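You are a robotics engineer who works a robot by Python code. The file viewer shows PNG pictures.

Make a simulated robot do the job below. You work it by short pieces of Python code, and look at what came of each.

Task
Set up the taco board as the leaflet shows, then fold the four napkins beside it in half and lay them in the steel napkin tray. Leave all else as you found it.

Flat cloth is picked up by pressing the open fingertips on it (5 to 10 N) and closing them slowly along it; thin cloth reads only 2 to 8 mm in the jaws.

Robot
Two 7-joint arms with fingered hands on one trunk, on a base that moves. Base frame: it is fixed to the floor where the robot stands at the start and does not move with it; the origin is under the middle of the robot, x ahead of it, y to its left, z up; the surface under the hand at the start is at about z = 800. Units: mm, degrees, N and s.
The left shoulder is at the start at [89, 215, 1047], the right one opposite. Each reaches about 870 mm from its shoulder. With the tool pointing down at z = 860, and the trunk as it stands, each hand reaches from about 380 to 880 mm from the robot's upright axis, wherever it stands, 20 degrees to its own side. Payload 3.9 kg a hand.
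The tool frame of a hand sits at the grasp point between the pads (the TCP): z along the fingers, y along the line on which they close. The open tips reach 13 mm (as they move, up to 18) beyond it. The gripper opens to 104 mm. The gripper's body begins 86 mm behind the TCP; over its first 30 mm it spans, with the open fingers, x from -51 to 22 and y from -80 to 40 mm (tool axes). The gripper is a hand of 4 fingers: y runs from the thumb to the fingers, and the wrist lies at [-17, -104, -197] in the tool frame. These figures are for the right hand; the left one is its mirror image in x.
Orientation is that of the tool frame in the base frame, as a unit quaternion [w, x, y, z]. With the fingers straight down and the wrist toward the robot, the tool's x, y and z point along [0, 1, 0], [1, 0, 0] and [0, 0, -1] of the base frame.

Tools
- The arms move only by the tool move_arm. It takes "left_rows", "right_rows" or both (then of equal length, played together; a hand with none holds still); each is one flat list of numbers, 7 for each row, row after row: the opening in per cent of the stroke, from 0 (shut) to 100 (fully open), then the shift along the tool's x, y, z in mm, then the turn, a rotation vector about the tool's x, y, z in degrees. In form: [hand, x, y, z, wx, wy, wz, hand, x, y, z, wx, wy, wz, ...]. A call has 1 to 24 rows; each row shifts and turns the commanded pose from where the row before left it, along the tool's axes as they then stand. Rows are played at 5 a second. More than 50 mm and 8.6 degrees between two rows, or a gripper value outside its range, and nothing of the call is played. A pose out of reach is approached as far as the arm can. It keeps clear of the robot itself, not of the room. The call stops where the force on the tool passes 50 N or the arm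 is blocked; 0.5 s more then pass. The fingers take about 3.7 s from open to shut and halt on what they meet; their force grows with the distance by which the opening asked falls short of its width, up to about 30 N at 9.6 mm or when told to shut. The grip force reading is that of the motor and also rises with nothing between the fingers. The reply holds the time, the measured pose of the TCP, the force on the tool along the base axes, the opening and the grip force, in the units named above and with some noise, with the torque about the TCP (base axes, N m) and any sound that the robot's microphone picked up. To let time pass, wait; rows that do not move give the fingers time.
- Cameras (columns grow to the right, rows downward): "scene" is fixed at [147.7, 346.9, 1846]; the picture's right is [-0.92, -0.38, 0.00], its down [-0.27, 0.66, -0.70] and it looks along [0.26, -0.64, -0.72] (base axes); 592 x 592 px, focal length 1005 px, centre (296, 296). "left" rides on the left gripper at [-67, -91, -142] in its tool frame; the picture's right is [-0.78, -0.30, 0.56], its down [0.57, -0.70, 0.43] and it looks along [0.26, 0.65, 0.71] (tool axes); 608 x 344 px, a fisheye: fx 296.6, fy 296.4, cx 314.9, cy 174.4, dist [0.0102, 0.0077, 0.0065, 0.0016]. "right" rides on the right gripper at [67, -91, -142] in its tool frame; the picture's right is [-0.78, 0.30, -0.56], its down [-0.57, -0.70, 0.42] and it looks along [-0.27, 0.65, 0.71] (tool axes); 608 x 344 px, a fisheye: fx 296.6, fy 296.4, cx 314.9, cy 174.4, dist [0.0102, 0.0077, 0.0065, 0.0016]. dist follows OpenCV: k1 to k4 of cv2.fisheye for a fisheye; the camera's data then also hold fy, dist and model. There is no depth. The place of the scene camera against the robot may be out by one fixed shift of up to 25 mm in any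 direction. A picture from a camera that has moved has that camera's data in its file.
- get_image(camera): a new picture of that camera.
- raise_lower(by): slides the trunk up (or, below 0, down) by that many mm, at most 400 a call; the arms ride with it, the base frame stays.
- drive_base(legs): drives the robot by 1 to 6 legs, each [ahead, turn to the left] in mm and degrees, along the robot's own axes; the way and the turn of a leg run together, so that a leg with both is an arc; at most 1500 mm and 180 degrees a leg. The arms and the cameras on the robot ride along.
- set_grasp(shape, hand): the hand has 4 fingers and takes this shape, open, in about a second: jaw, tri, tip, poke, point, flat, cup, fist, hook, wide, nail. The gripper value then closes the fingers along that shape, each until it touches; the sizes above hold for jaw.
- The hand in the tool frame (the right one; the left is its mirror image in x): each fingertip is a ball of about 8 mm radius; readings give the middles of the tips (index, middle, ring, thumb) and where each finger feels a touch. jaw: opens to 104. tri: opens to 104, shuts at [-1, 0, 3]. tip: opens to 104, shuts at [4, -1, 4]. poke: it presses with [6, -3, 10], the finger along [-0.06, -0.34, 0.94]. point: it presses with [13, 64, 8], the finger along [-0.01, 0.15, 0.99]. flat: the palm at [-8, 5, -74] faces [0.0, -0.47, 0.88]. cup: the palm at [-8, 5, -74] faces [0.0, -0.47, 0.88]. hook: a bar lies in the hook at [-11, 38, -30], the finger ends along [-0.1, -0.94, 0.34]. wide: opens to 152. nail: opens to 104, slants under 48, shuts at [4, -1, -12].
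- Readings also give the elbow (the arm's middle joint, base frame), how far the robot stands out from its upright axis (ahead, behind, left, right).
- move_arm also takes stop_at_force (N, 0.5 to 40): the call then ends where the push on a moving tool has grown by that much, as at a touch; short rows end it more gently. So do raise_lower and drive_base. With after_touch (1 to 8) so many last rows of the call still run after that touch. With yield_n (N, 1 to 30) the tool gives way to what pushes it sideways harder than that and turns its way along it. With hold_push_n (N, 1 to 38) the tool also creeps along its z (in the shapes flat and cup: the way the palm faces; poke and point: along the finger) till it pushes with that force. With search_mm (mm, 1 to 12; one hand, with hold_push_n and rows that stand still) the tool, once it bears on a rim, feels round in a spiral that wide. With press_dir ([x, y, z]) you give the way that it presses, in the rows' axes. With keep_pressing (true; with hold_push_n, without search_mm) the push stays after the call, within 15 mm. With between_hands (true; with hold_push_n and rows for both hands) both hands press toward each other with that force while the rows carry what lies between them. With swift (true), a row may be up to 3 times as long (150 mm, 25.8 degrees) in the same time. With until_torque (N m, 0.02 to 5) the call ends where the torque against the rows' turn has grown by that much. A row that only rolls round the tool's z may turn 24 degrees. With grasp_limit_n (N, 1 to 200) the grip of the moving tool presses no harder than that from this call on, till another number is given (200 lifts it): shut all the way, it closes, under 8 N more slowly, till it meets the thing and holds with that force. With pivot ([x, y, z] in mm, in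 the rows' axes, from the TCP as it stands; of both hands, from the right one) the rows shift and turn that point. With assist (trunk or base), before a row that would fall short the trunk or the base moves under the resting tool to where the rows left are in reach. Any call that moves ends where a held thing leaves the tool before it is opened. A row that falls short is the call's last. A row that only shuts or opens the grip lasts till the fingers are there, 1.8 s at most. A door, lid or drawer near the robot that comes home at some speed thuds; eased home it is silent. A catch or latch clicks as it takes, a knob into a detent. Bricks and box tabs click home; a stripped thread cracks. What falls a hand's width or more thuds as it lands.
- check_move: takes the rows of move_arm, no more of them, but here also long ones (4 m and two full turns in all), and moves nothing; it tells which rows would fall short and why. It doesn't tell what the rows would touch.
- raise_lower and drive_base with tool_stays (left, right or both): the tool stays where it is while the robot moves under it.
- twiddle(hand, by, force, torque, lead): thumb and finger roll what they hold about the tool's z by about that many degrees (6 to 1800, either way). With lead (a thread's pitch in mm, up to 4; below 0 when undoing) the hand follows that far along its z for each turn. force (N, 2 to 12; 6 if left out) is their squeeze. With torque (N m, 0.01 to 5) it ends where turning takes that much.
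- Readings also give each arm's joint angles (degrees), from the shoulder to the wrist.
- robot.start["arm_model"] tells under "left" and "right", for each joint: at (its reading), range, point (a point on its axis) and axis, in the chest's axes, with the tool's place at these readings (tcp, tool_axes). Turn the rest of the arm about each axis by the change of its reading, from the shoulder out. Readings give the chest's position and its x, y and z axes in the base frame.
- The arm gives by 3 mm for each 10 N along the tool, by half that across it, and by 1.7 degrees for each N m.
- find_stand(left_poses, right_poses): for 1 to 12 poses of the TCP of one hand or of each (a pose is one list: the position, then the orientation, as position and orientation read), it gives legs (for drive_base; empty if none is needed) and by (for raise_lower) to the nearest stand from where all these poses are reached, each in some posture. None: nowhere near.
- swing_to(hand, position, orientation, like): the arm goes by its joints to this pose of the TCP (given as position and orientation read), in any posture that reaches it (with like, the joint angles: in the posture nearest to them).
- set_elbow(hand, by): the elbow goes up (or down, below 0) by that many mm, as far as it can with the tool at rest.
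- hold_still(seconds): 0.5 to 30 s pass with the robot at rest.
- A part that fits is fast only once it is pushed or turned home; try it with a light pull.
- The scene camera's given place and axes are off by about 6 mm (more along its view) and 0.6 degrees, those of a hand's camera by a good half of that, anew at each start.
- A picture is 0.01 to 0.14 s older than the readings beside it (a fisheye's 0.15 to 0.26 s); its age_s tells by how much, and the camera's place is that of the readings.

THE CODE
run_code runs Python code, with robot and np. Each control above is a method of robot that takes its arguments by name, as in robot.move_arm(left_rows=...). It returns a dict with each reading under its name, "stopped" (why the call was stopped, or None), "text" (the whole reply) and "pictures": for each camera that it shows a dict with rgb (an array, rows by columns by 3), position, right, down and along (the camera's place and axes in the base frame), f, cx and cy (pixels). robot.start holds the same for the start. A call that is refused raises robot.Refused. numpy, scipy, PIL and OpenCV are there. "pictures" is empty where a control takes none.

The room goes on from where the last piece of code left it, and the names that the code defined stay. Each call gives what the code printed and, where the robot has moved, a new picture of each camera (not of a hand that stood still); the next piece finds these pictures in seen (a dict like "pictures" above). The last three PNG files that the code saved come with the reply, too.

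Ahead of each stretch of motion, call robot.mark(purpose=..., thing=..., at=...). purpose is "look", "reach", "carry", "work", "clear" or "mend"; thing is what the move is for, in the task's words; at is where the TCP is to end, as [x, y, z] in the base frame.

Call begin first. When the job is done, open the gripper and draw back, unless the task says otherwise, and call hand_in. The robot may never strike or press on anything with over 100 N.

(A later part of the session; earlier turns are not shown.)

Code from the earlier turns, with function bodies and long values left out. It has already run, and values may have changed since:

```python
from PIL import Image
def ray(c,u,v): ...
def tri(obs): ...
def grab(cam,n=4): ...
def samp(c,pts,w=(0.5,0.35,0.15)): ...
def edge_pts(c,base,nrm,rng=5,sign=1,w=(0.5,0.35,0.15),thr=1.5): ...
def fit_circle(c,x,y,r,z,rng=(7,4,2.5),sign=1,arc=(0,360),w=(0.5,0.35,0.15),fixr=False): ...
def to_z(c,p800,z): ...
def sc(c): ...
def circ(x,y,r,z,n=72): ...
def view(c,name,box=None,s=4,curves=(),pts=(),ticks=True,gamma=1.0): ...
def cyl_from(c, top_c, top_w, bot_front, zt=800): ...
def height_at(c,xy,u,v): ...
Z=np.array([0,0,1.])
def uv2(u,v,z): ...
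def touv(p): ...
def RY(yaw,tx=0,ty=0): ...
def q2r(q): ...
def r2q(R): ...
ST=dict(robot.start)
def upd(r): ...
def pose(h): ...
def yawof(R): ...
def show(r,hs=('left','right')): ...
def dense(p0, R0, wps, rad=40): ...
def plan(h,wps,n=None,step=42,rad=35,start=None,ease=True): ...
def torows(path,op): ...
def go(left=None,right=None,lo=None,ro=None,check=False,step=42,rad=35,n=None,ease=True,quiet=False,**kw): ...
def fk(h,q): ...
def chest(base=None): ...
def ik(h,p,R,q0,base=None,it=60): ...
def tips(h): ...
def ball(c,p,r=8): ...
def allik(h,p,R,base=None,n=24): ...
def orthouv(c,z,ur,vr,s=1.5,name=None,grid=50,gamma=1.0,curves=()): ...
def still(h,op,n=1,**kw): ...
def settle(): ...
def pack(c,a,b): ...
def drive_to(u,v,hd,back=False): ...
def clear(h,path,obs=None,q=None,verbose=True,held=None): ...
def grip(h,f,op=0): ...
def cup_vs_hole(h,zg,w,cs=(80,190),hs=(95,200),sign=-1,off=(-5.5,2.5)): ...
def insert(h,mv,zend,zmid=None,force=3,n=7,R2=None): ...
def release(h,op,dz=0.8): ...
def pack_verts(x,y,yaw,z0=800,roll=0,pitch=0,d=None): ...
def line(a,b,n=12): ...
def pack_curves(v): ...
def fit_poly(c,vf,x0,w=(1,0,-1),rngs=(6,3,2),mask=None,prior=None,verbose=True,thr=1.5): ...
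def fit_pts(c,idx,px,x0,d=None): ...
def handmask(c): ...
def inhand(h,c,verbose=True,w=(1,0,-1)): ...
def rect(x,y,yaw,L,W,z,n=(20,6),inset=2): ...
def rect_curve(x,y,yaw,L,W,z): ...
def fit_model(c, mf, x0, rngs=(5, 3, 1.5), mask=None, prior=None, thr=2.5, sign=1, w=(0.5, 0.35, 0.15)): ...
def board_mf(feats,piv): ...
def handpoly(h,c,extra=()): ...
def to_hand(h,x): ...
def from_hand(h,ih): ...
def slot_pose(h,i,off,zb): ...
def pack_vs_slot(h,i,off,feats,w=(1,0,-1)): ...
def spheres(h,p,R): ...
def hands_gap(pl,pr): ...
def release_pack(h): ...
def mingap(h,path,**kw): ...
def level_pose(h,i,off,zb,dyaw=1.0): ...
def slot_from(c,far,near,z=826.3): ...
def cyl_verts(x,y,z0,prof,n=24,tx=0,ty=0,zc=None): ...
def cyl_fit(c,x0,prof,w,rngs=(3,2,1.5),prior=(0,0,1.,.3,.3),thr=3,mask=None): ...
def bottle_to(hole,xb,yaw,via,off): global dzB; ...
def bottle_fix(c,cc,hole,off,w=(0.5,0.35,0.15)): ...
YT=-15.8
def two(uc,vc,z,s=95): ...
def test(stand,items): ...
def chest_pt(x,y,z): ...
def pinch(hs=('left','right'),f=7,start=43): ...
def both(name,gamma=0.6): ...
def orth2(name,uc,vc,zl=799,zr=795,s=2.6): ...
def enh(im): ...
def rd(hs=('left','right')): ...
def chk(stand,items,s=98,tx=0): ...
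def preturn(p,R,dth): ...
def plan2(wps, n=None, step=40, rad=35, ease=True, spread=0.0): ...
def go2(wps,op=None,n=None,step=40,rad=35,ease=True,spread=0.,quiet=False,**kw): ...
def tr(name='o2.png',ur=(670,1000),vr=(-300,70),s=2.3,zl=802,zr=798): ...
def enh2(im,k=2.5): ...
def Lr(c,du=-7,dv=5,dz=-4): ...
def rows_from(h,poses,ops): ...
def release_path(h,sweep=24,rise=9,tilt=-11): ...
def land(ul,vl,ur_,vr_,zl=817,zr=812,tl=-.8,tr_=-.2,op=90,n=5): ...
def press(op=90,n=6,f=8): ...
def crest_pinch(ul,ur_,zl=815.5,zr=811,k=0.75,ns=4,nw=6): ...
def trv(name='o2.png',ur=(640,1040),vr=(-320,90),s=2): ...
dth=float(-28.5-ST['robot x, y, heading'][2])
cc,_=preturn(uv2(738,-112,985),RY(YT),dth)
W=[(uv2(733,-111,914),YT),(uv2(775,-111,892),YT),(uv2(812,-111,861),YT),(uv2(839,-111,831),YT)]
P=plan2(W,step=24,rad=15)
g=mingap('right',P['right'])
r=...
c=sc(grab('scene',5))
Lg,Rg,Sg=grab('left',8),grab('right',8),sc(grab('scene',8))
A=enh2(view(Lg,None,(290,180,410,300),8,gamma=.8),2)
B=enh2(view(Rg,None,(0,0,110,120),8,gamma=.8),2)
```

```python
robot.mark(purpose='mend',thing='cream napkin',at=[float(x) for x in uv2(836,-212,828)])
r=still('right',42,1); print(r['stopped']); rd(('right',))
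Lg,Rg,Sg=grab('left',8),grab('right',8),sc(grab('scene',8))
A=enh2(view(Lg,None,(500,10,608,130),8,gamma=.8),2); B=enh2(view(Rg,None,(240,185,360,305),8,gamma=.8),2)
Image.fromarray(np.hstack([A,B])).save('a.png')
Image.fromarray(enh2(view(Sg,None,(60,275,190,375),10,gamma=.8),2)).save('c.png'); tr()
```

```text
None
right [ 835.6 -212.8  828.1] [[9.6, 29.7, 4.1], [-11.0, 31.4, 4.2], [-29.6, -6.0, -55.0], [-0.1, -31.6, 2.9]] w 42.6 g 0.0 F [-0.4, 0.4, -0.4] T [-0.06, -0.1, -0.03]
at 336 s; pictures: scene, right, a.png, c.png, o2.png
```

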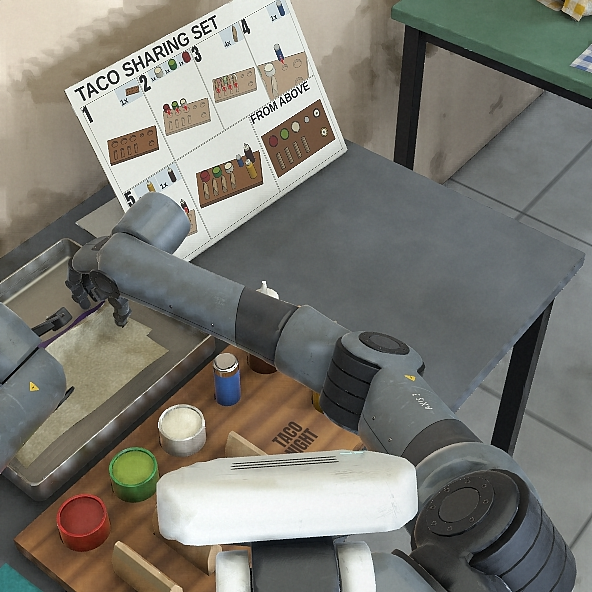

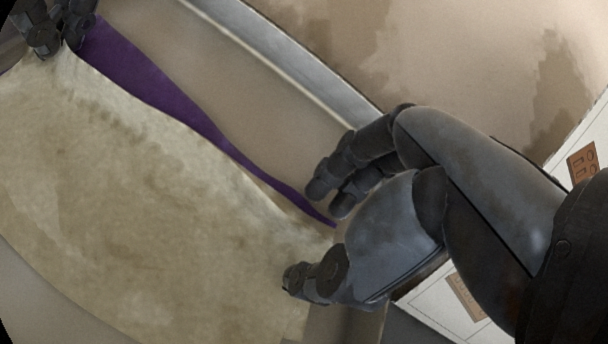

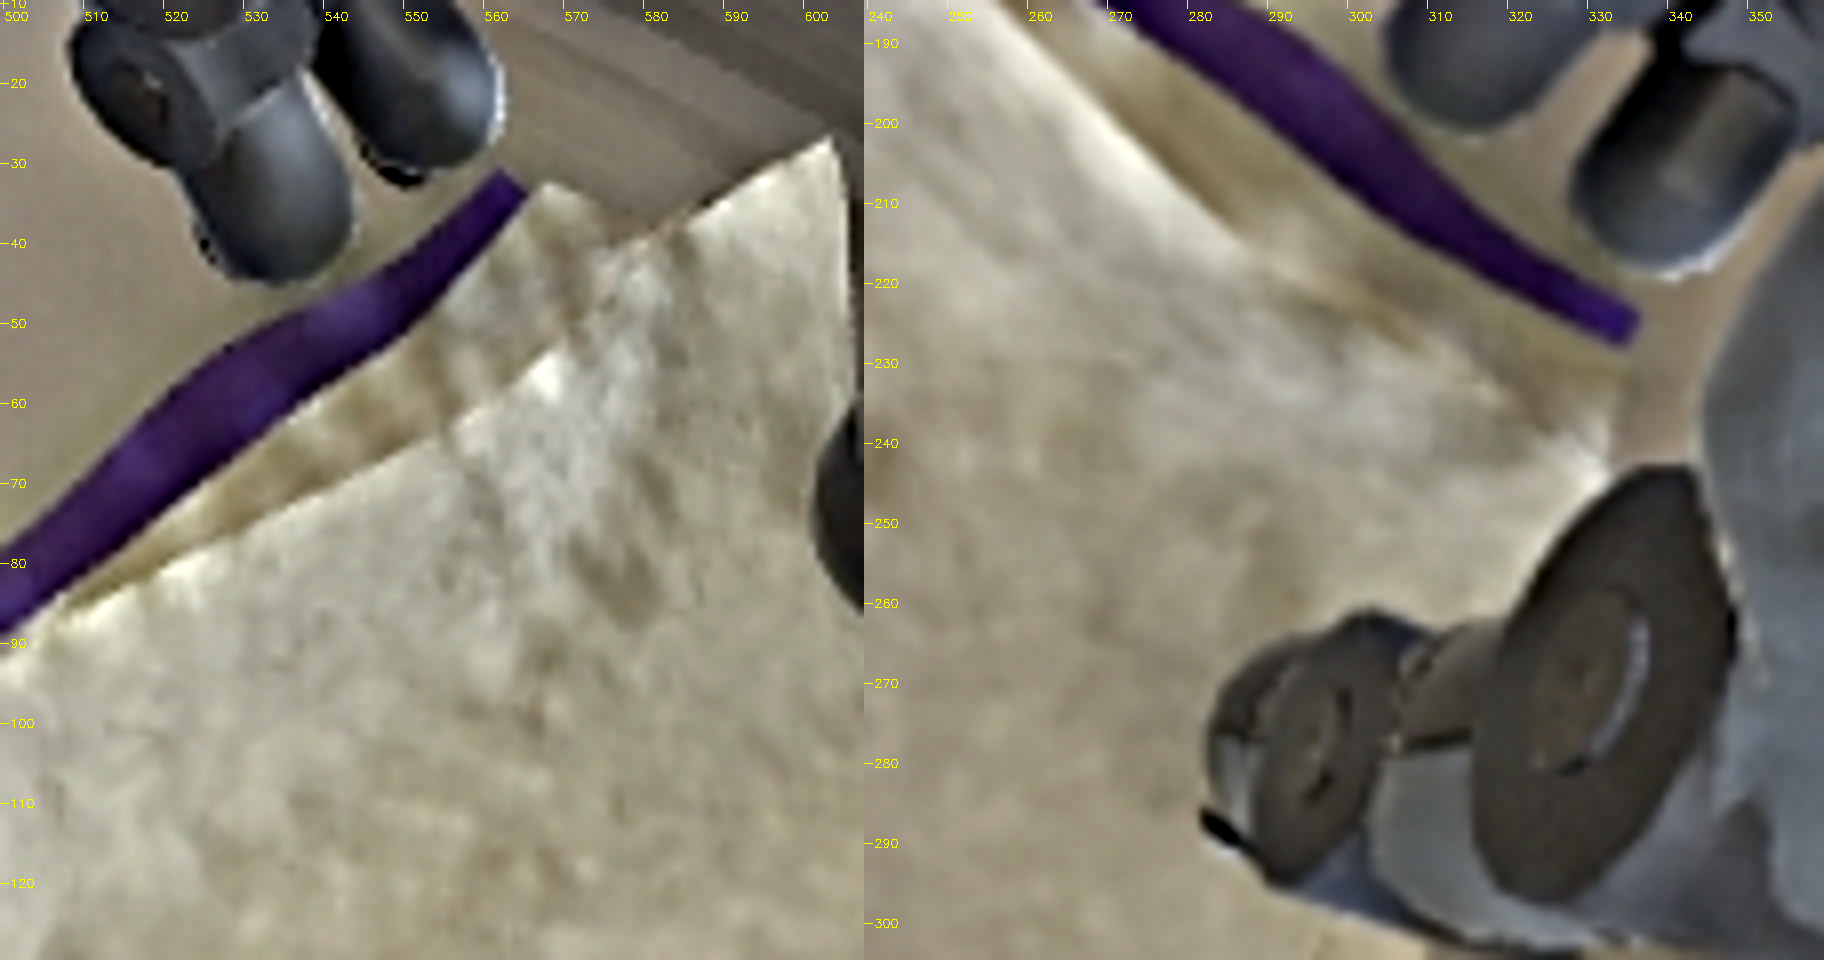

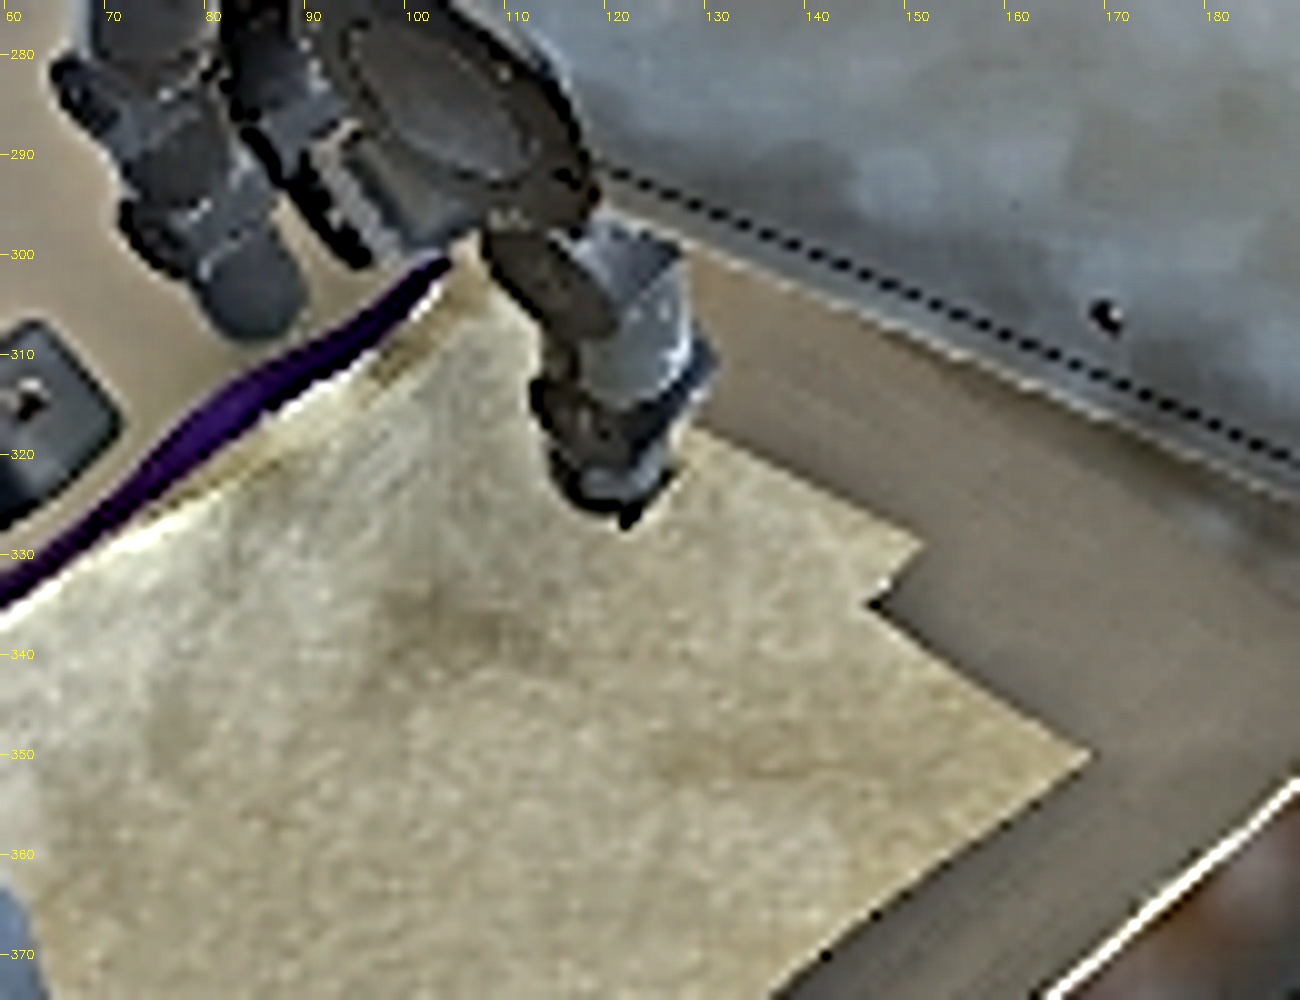

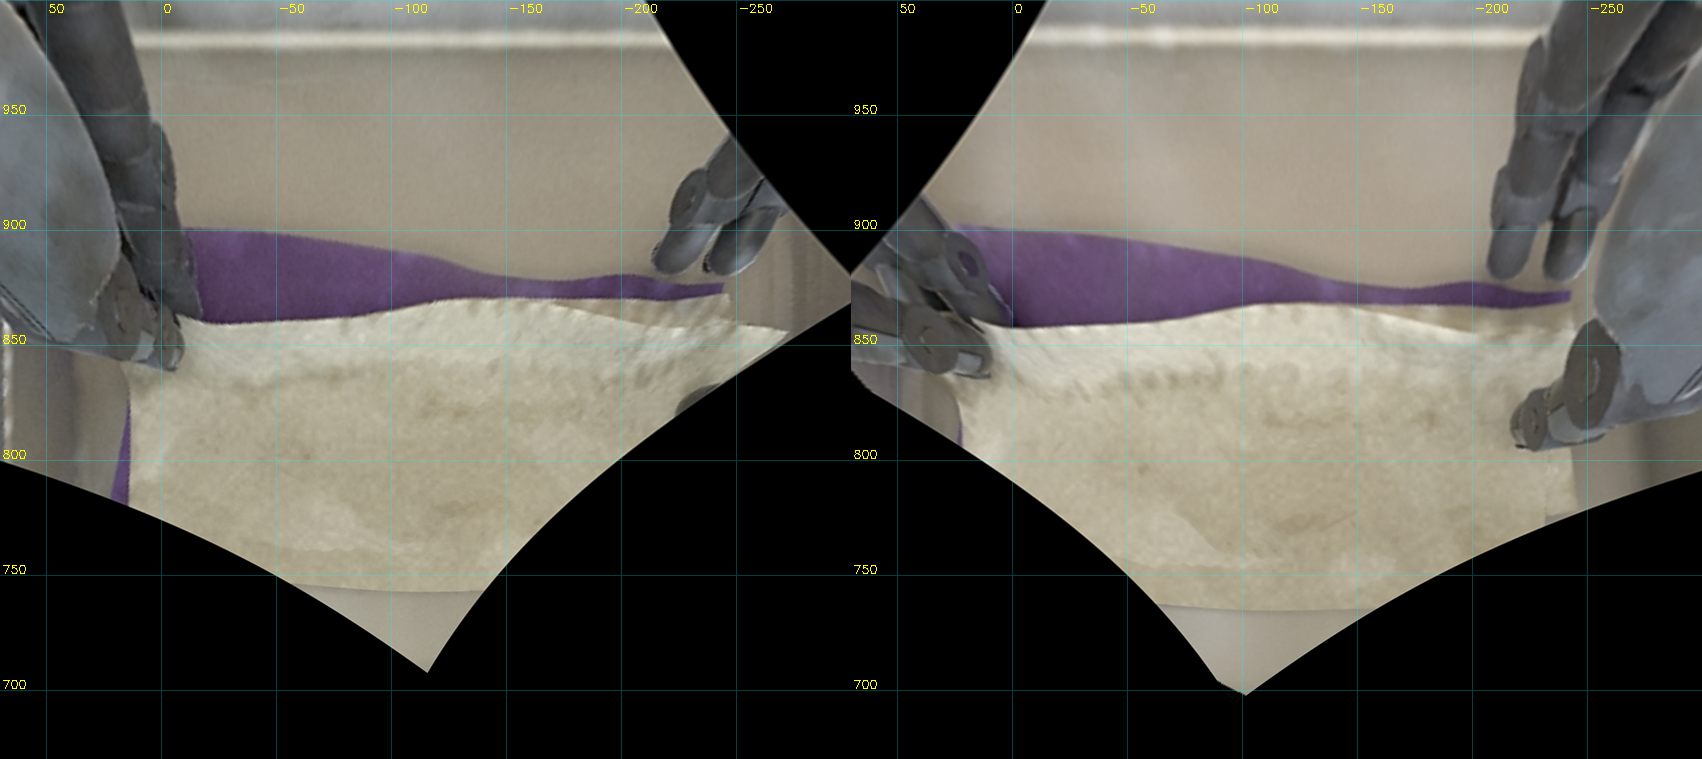

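```python
w=[(uv2(832,-223,822),RY(YT))]
g=mingap('right',plan('right',w,n=3))
if g>15:
    r=go(right=w,ro=36,n=3)
    r=still('right',0,1); print(r['stopped']); rd()
Lg,Rg,Sg=grab('left',8),grab('right',8),sc(grab('scene',8))
A=enh2(view(Lg,None,(500,10,608,130),8,gamma=.8),2); B=enh2(view(Rg,None,(240,185,360,305),8,gamma=.8),2)
Image.fromarray(np.hstack([A,B])).save('a.png')
orthouv(Sg,803,(670,1000),(-300,70),2.5,'b.png',gamma=.8); tr()
```

```text
margin 51 err 0.0 q [ 55.  34. -42.  53.  53. -51.   9.] {'brown': (22, 'forearm'), 'browncap': (39, 'forearm'), 'yellow': (39, 'forearm')}
t 337.3 stopped: None base [178.9, 154.0, -28.7] chest z 1150.2
right [ 740.6 -440.9  821.8] uv [ 832.7 -222.6  821.8] yaw -15.8 z [-0.007  0.002 -1.   ] F [-0.1, 0.0, -0.3] T [0.01, -0.03, 0.0] w 36.5 g 0.1 
   tips [[9.0, 26.1, 4.3], [-11.1, 25.8, 4.1], [-29.6, -6.0, -55.0], [0.2, -27.2, 3.1]] q [55.4, 33.9, -41.6, 51.8, 53.5, -51.6, 8.1] elbow [314.8, -287.2, 1042.0]
   right joints allow a turn about the tool's z of : [30.0, -20.0]
None
left [841.9  -9.  834.4] [[-7.4, 3.7, 4.6], [11.0, 0.7, 1.7], [31.1, -5.0, -65.2], [0.5, -10.0, 3.8]] w 0.0 g 13.7 F [-0.3, 0.0, 0.3] T [0.0, 0.0, 0.02]
right [ 832.7 -222.4  822. ] [[6.8, 3.4, 4.0], [-10.7, 3.8, 5.7], [-30.9, -7.2, -59.9], [0.1, -11.8, 4.6]] w 0.0 g 14.4 F [0.1, 0.5, 0.0] T [-0.05, -0.03, -0.03]
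at 340 s; pictures: scene, right, a.png, b.png, o2.png
```

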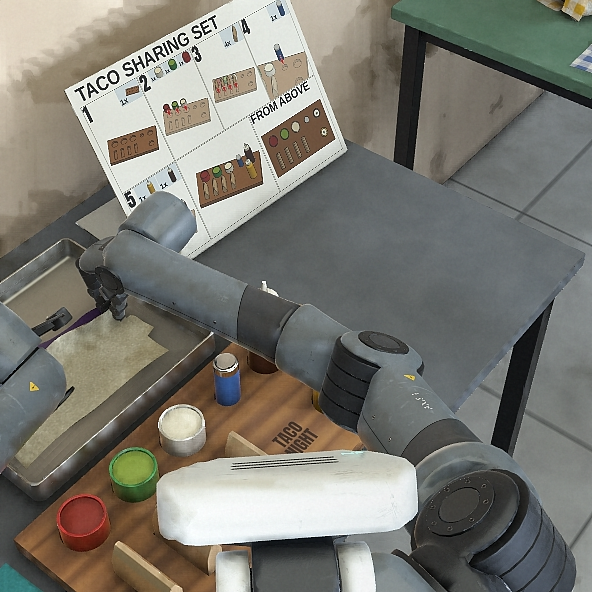

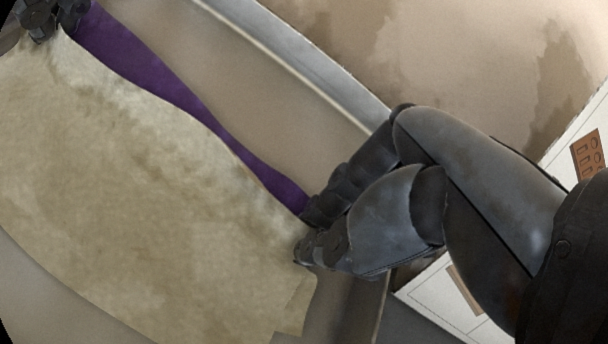

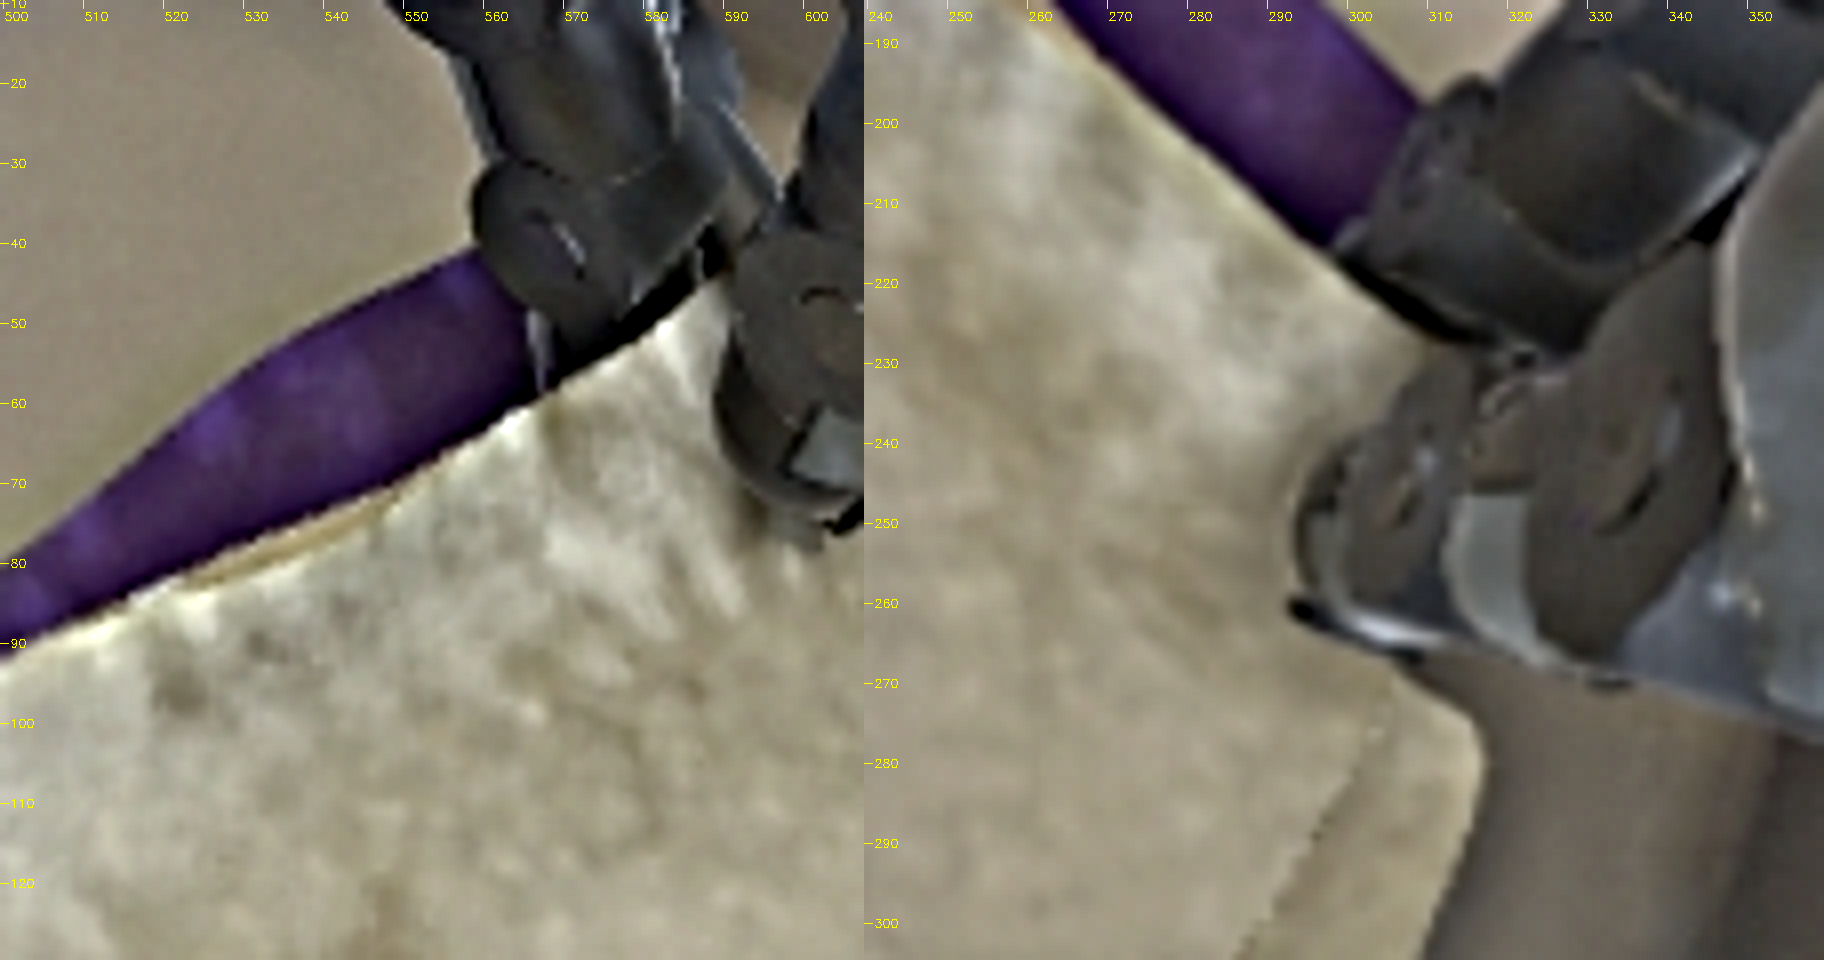

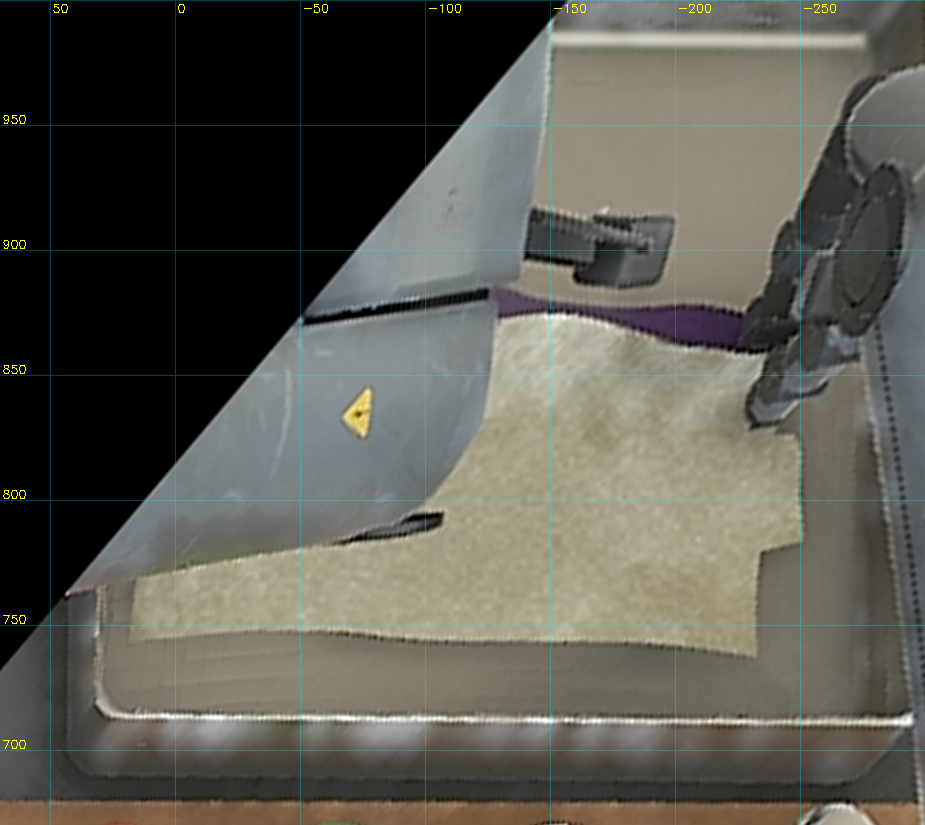

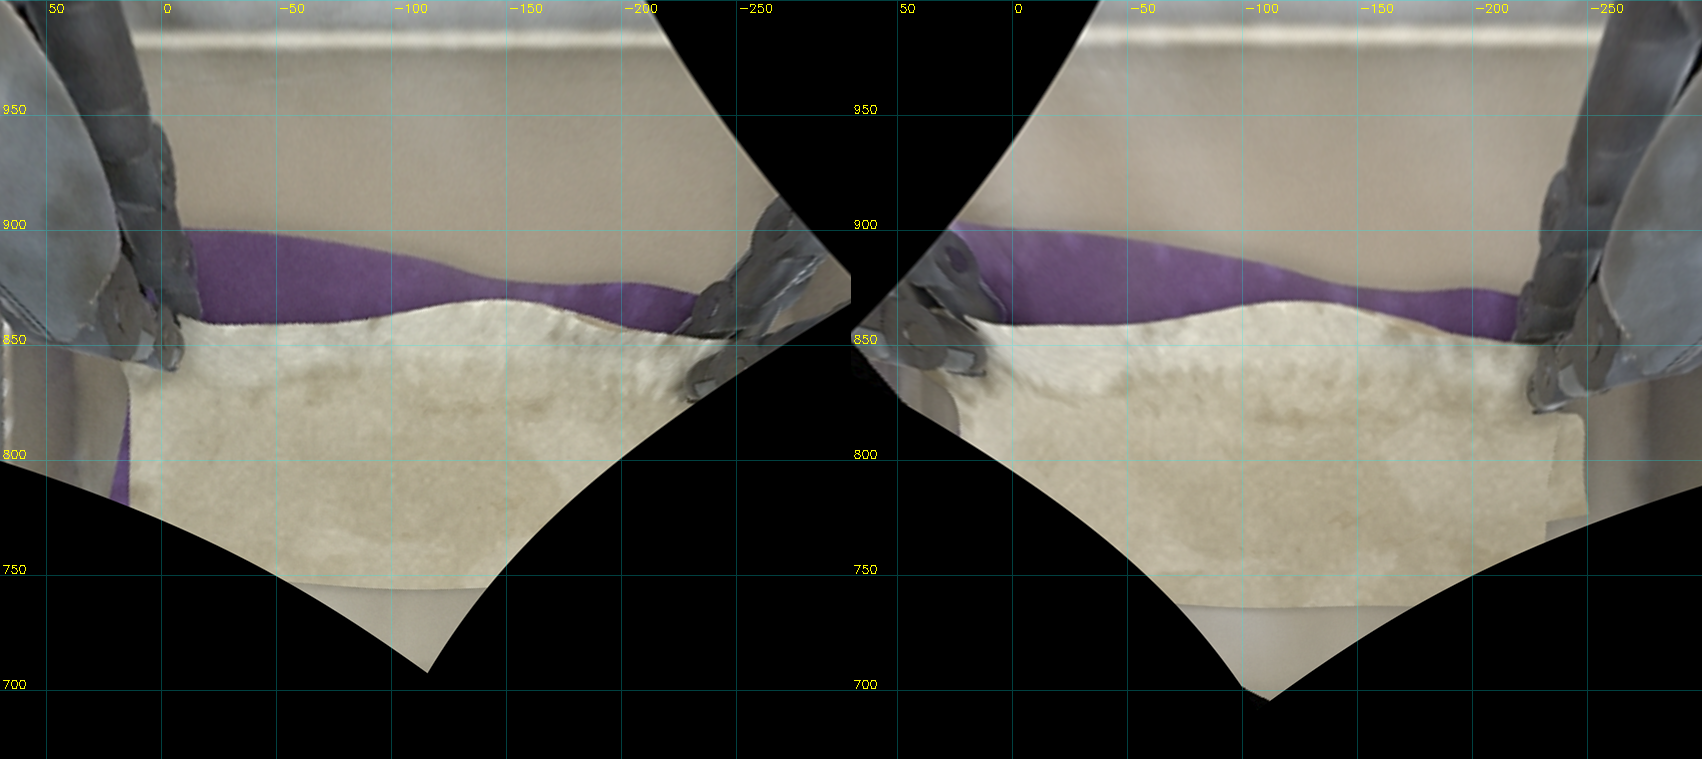

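```python
robot.mark(purpose='mend',thing='cream napkin',at=[float(x) for x in uv2(735,-218,930)])
(pl,Rl),(pr,Rr)=pose('left'),pose('right'); print(touv(pl)-touv(pr))
def go2lev(wps,dz=6.,**kw):
    # as go2, but brings the two hands to the same true height on the way
    P=plan2(wps,step=kw.pop('step',28),rad=kw.pop('rad',35)); N=len(P['left'])-1; e=P['left'][0][0][2]-P['right'][0][0][2]-dz
    for h,s in (('left',-1),('right',1)): P[h]=[(p+Z*s*e/2*min(1,2*i/N),R) for i,(p,R) in enumerate(P[h])]
    g=mingap('right',P['right']); assert g>12
    r=upd(robot.move_arm(**{h+'_rows':torows(P[h],0) for h in P},**kw)); show(r); return r
r=go2lev([(uv2(815,-113,885),YT),(uv2(738,-111,934),YT)])
settle(); rd()
c=sc(grab('scene',5)); view(c,'a.png',(0,220,230,460),4,gamma=.8)
both('now.png'); trv()
```

```text
[  9.2 213.4  12.4]
margin 48 err 0.0 q [ 43.  57. -34.  95.  56. -67.  24.] {'brown': (24, 'forearm'), 'browncap': (41, 'forearm'), 'yellow': (39, 'forearm')}
t 342.0 stopped: None base [178.9, 154.0, -28.7] chest z 1152.1
left [ 713.3 -207.   936.7] uv [742.7  -5.  936.7] yaw -15.5 z [ 0.001 -0.002 -1.   ] F [0.0, 0.1, -0.1] T [-0.01, 0.01, 0.0] w 0.0 g 14.1 
   tips [[-7.4, 3.7, 4.6], [11.0, 0.7, 1.7], [31.1, -5.0, -65.2], [0.5, -10.0, 3.8]] q [87.3, 27.8, -84.8, 87.3, 53.4, -79.8, 96.8] elbow [627.9, 187.9, 1168.0]
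right [ 646.1 -410.   931.1] uv [ 733.3 -218.6  931.1] yaw -15.8 z [-0.003  0.    -1.   ] F [-0.2, 0.2, -0.4] T [-0.02, -0.07, -0.02] w 0.0 g 13.9 
   tips [[6.8, 3.4, 4.0], [-10.7, 3.8, 5.7], [-29.7, -5.1, -64.1], [0.1, -11.8, 4.6]] q [41.5, 55.3, -31.8, 94.6, 54.3, -68.1, 22.9] elbow [202.0, -343.9, 1051.9]
   left joints allow a turn about the tool's z of : [120.0, -60.0]
   right joints allow a turn about the tool's z of : [30.0, -80.0]
left [742.6  -5.  936.6] [[-7.4, 3.7, 4.6], [11.0, 0.7, 1.7], [31.1, -5.0, -65.2], [0.5, -10.0, 3.8]] w 0.0 g 14.1 F [0.0, 0.0, -0.2] T [0.0, 0.0, -0.01]
right [ 733.1 -218.1  930.8] [[6.8, 3.4, 4.0], [-10.7, 3.8, 5.7], [-29.7, -5.1, -64.1], [0.1, -11.8, 4.6]] w 0.0 g 14.1 F [-0.1, 0.3, -0.5] T [-0.03, -0.07, -0.02]
at 343 s; pictures: scene, right, left, a.png, now.png, o2.png
```

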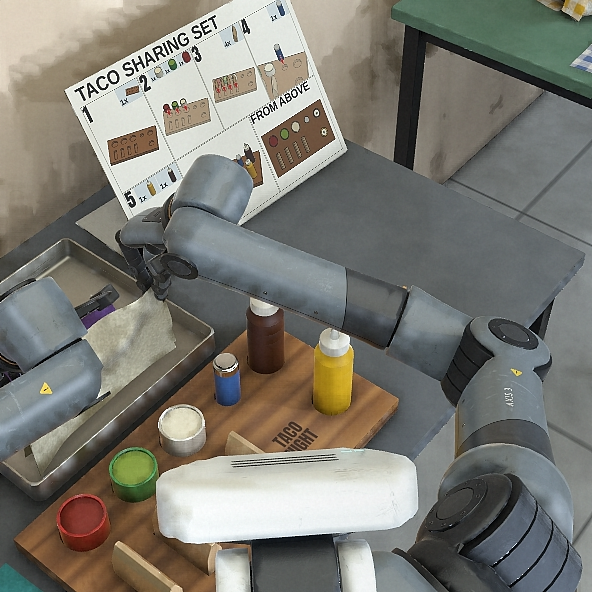

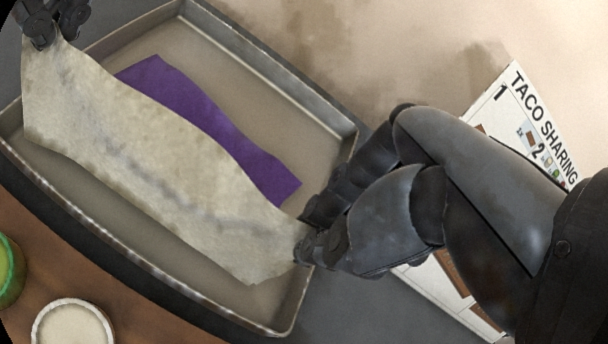

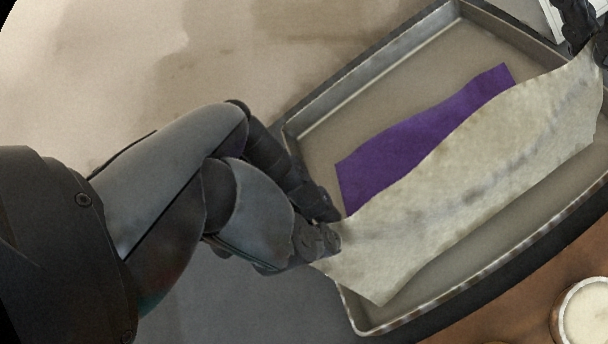

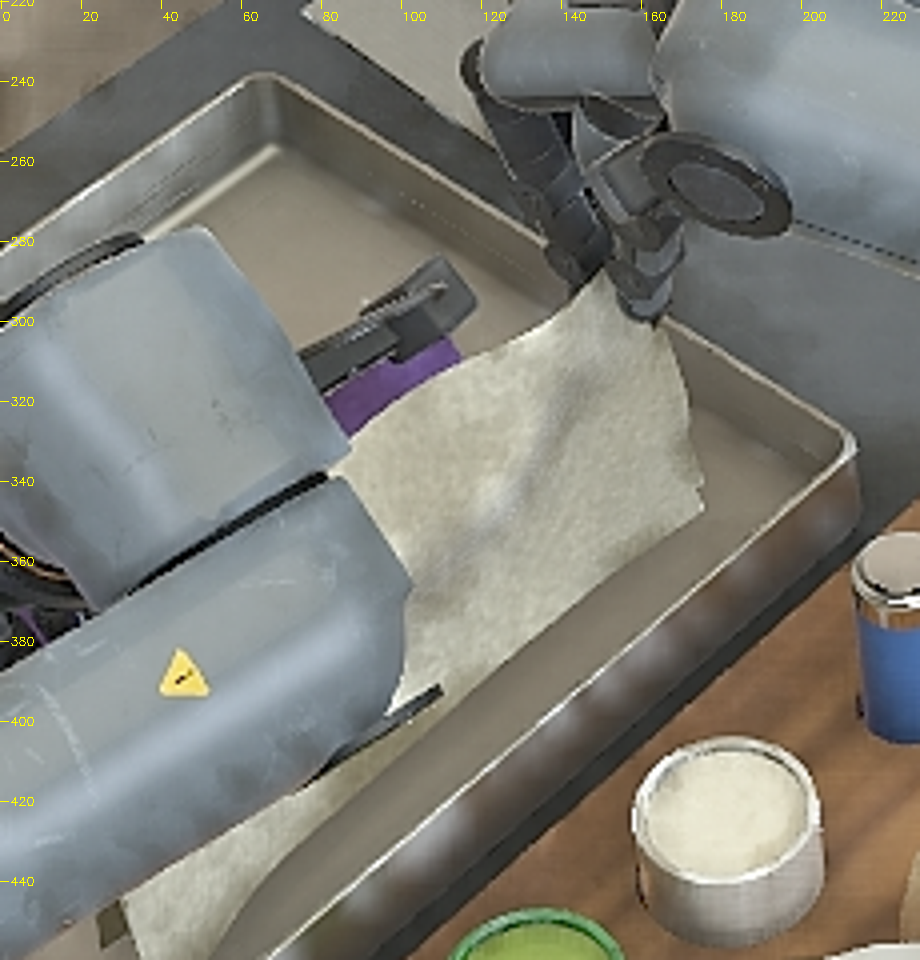

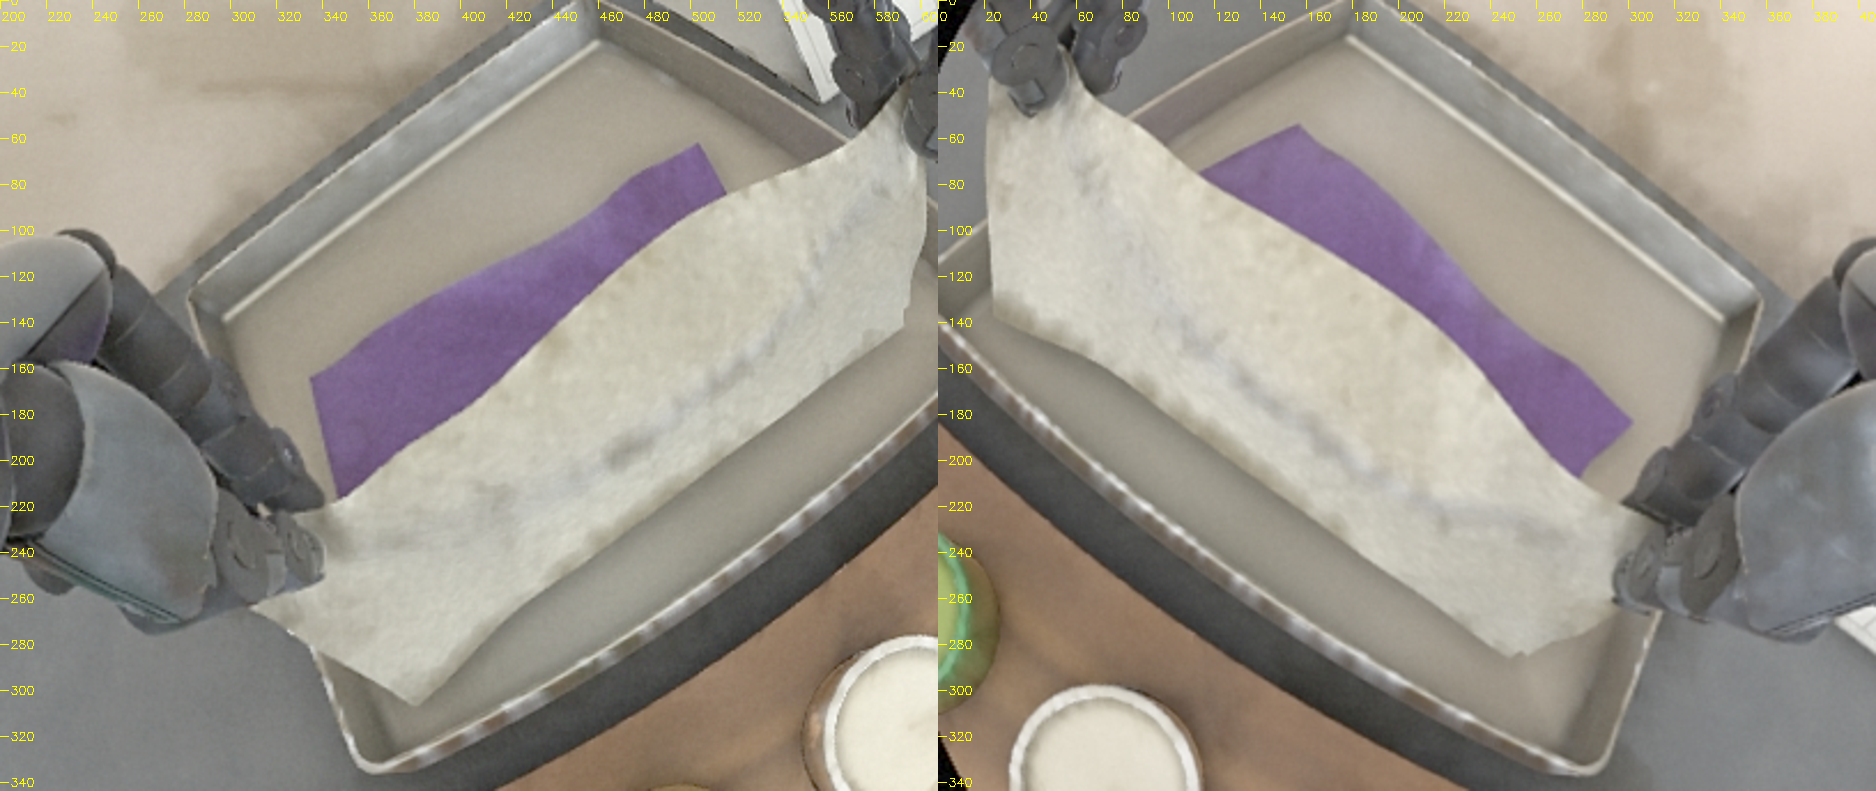

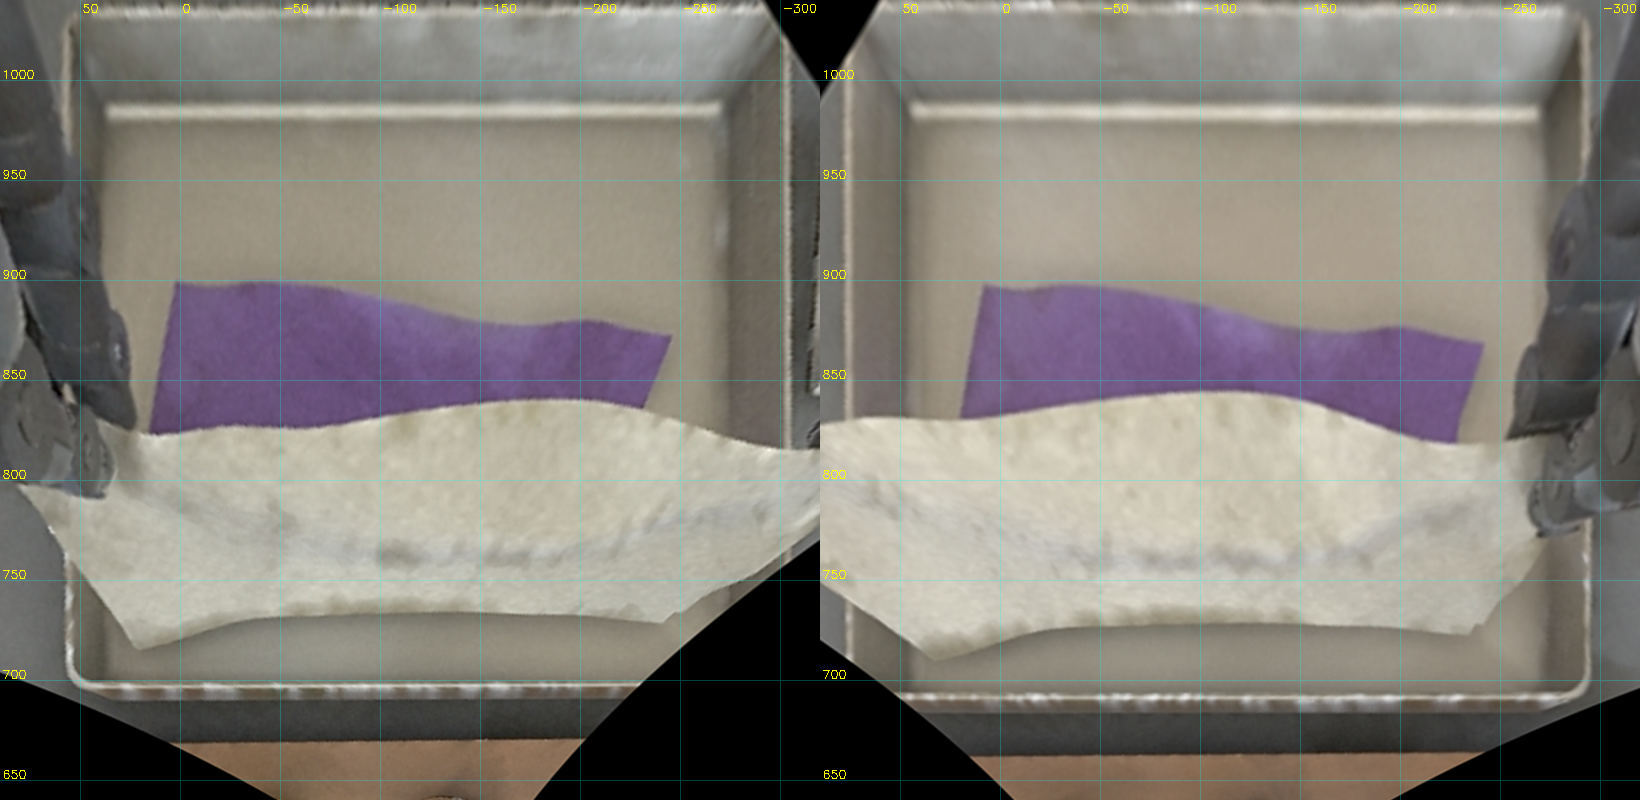

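```python
Image.fromarray(enh2(view(c,None,(0,400,100,500),8,gamma=.8),2)).save('a.png')
robot.mark(purpose='mend',thing='cream napkin',at=[float(x) for x in uv2(838,-217,826)])
W=[(uv2(733,-110,910),YT),(uv2(778,-110,888),YT),(uv2(816,-110,858),YT),(uv2(843,-110,829),YT)]
P=plan2(W,step=22,rad=15); clear('left',P['left']); g=mingap('right',P['right'])
if g>15:
    r=go2(W,step=22,rad=15)
settle(); rd()
c=sc(grab('scene',5)); orthouv(c,803,(670,1000),(-300,70),2.5,'b.png',gamma=.8)
tr()
```

```text
margin 32 err 0.0 q [ 78.   9. -86.  44.  50. -60.  79.] {}
margin 48 err 0.0 q [ 57.  34. -46.  51.  56. -50.  10.] {'shaker': (49, 'thumbtip'), 'brown': (31, 'forearm'), 'browncap': (47, 'forearm'), 'yellow': (40, 'forearm')}
t 345.2 stopped: None base [178.9, 154.0, -28.7] chest z 1153.0
left [ 814.5 -234.1  831.9] uv [847.5  -3.5 831.9] yaw -15.6 z [-0.006  0.001 -1.   ] F [-0.2, -0.1, 0.1] T [0.0, -0.01, 0.01] w 0.0 g 14.0 
   tips [[-7.4, 3.7, 4.6], [11.0, 0.7, 1.7], [31.1, -5.0, -65.2], [0.5, -10.0, 3.8]] q [80.7, 9.2, -90.5, 44.7, 55.0, -58.8, 80.8] elbow [580.1, 124.9, 1105.0]
right [ 748.6 -436.3  826.9] uv [ 839.1 -216.   826.9] yaw -15.8 z [ 0.007 -0.002 -1.   ] F [-0.1, 0.7, 0.3] T [-0.09, -0.01, -0.05] w 0.0 g 13.8 
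   tips [[6.8, 3.4, 4.0], [-10.7, 3.8, 5.7], [-29.7, -5.1, -64.1], [0.1, -11.8, 4.6]] q [56.1, 33.0, -42.1, 51.0, 53.0, -50.8, 8.8] elbow [319.9, -284.0, 1046.0]
   left joints allow a turn about the tool's z of : [50.0, -10.0]
   right joints allow a turn about the tool's z of : [30.0, -20.0]
left [847.5  -3.4 832.3] [[-7.4, 3.7, 4.6], [11.0, 0.7, 1.7], [31.1, -5.0, -65.2], [0.5, -10.0, 3.8]] w 0.0 g 13.4 F [-0.5, -0.2, 0.2] T [0.04, -0.04, 0.04]
right [ 838.9 -216.3  827.1] [[6.8, 3.4, 4.0], [-10.7, 3.8, 5.7], [-29.7, -5.1, -64.1], [0.1, -11.8, 4.6]] w 0.0 g 13.7 F [-0.3, 0.6, 0.1] T [-0.08, -0.04, -0.05]
at 346 s; pictures: scene, right, left, a.png, b.png, o2.png
```

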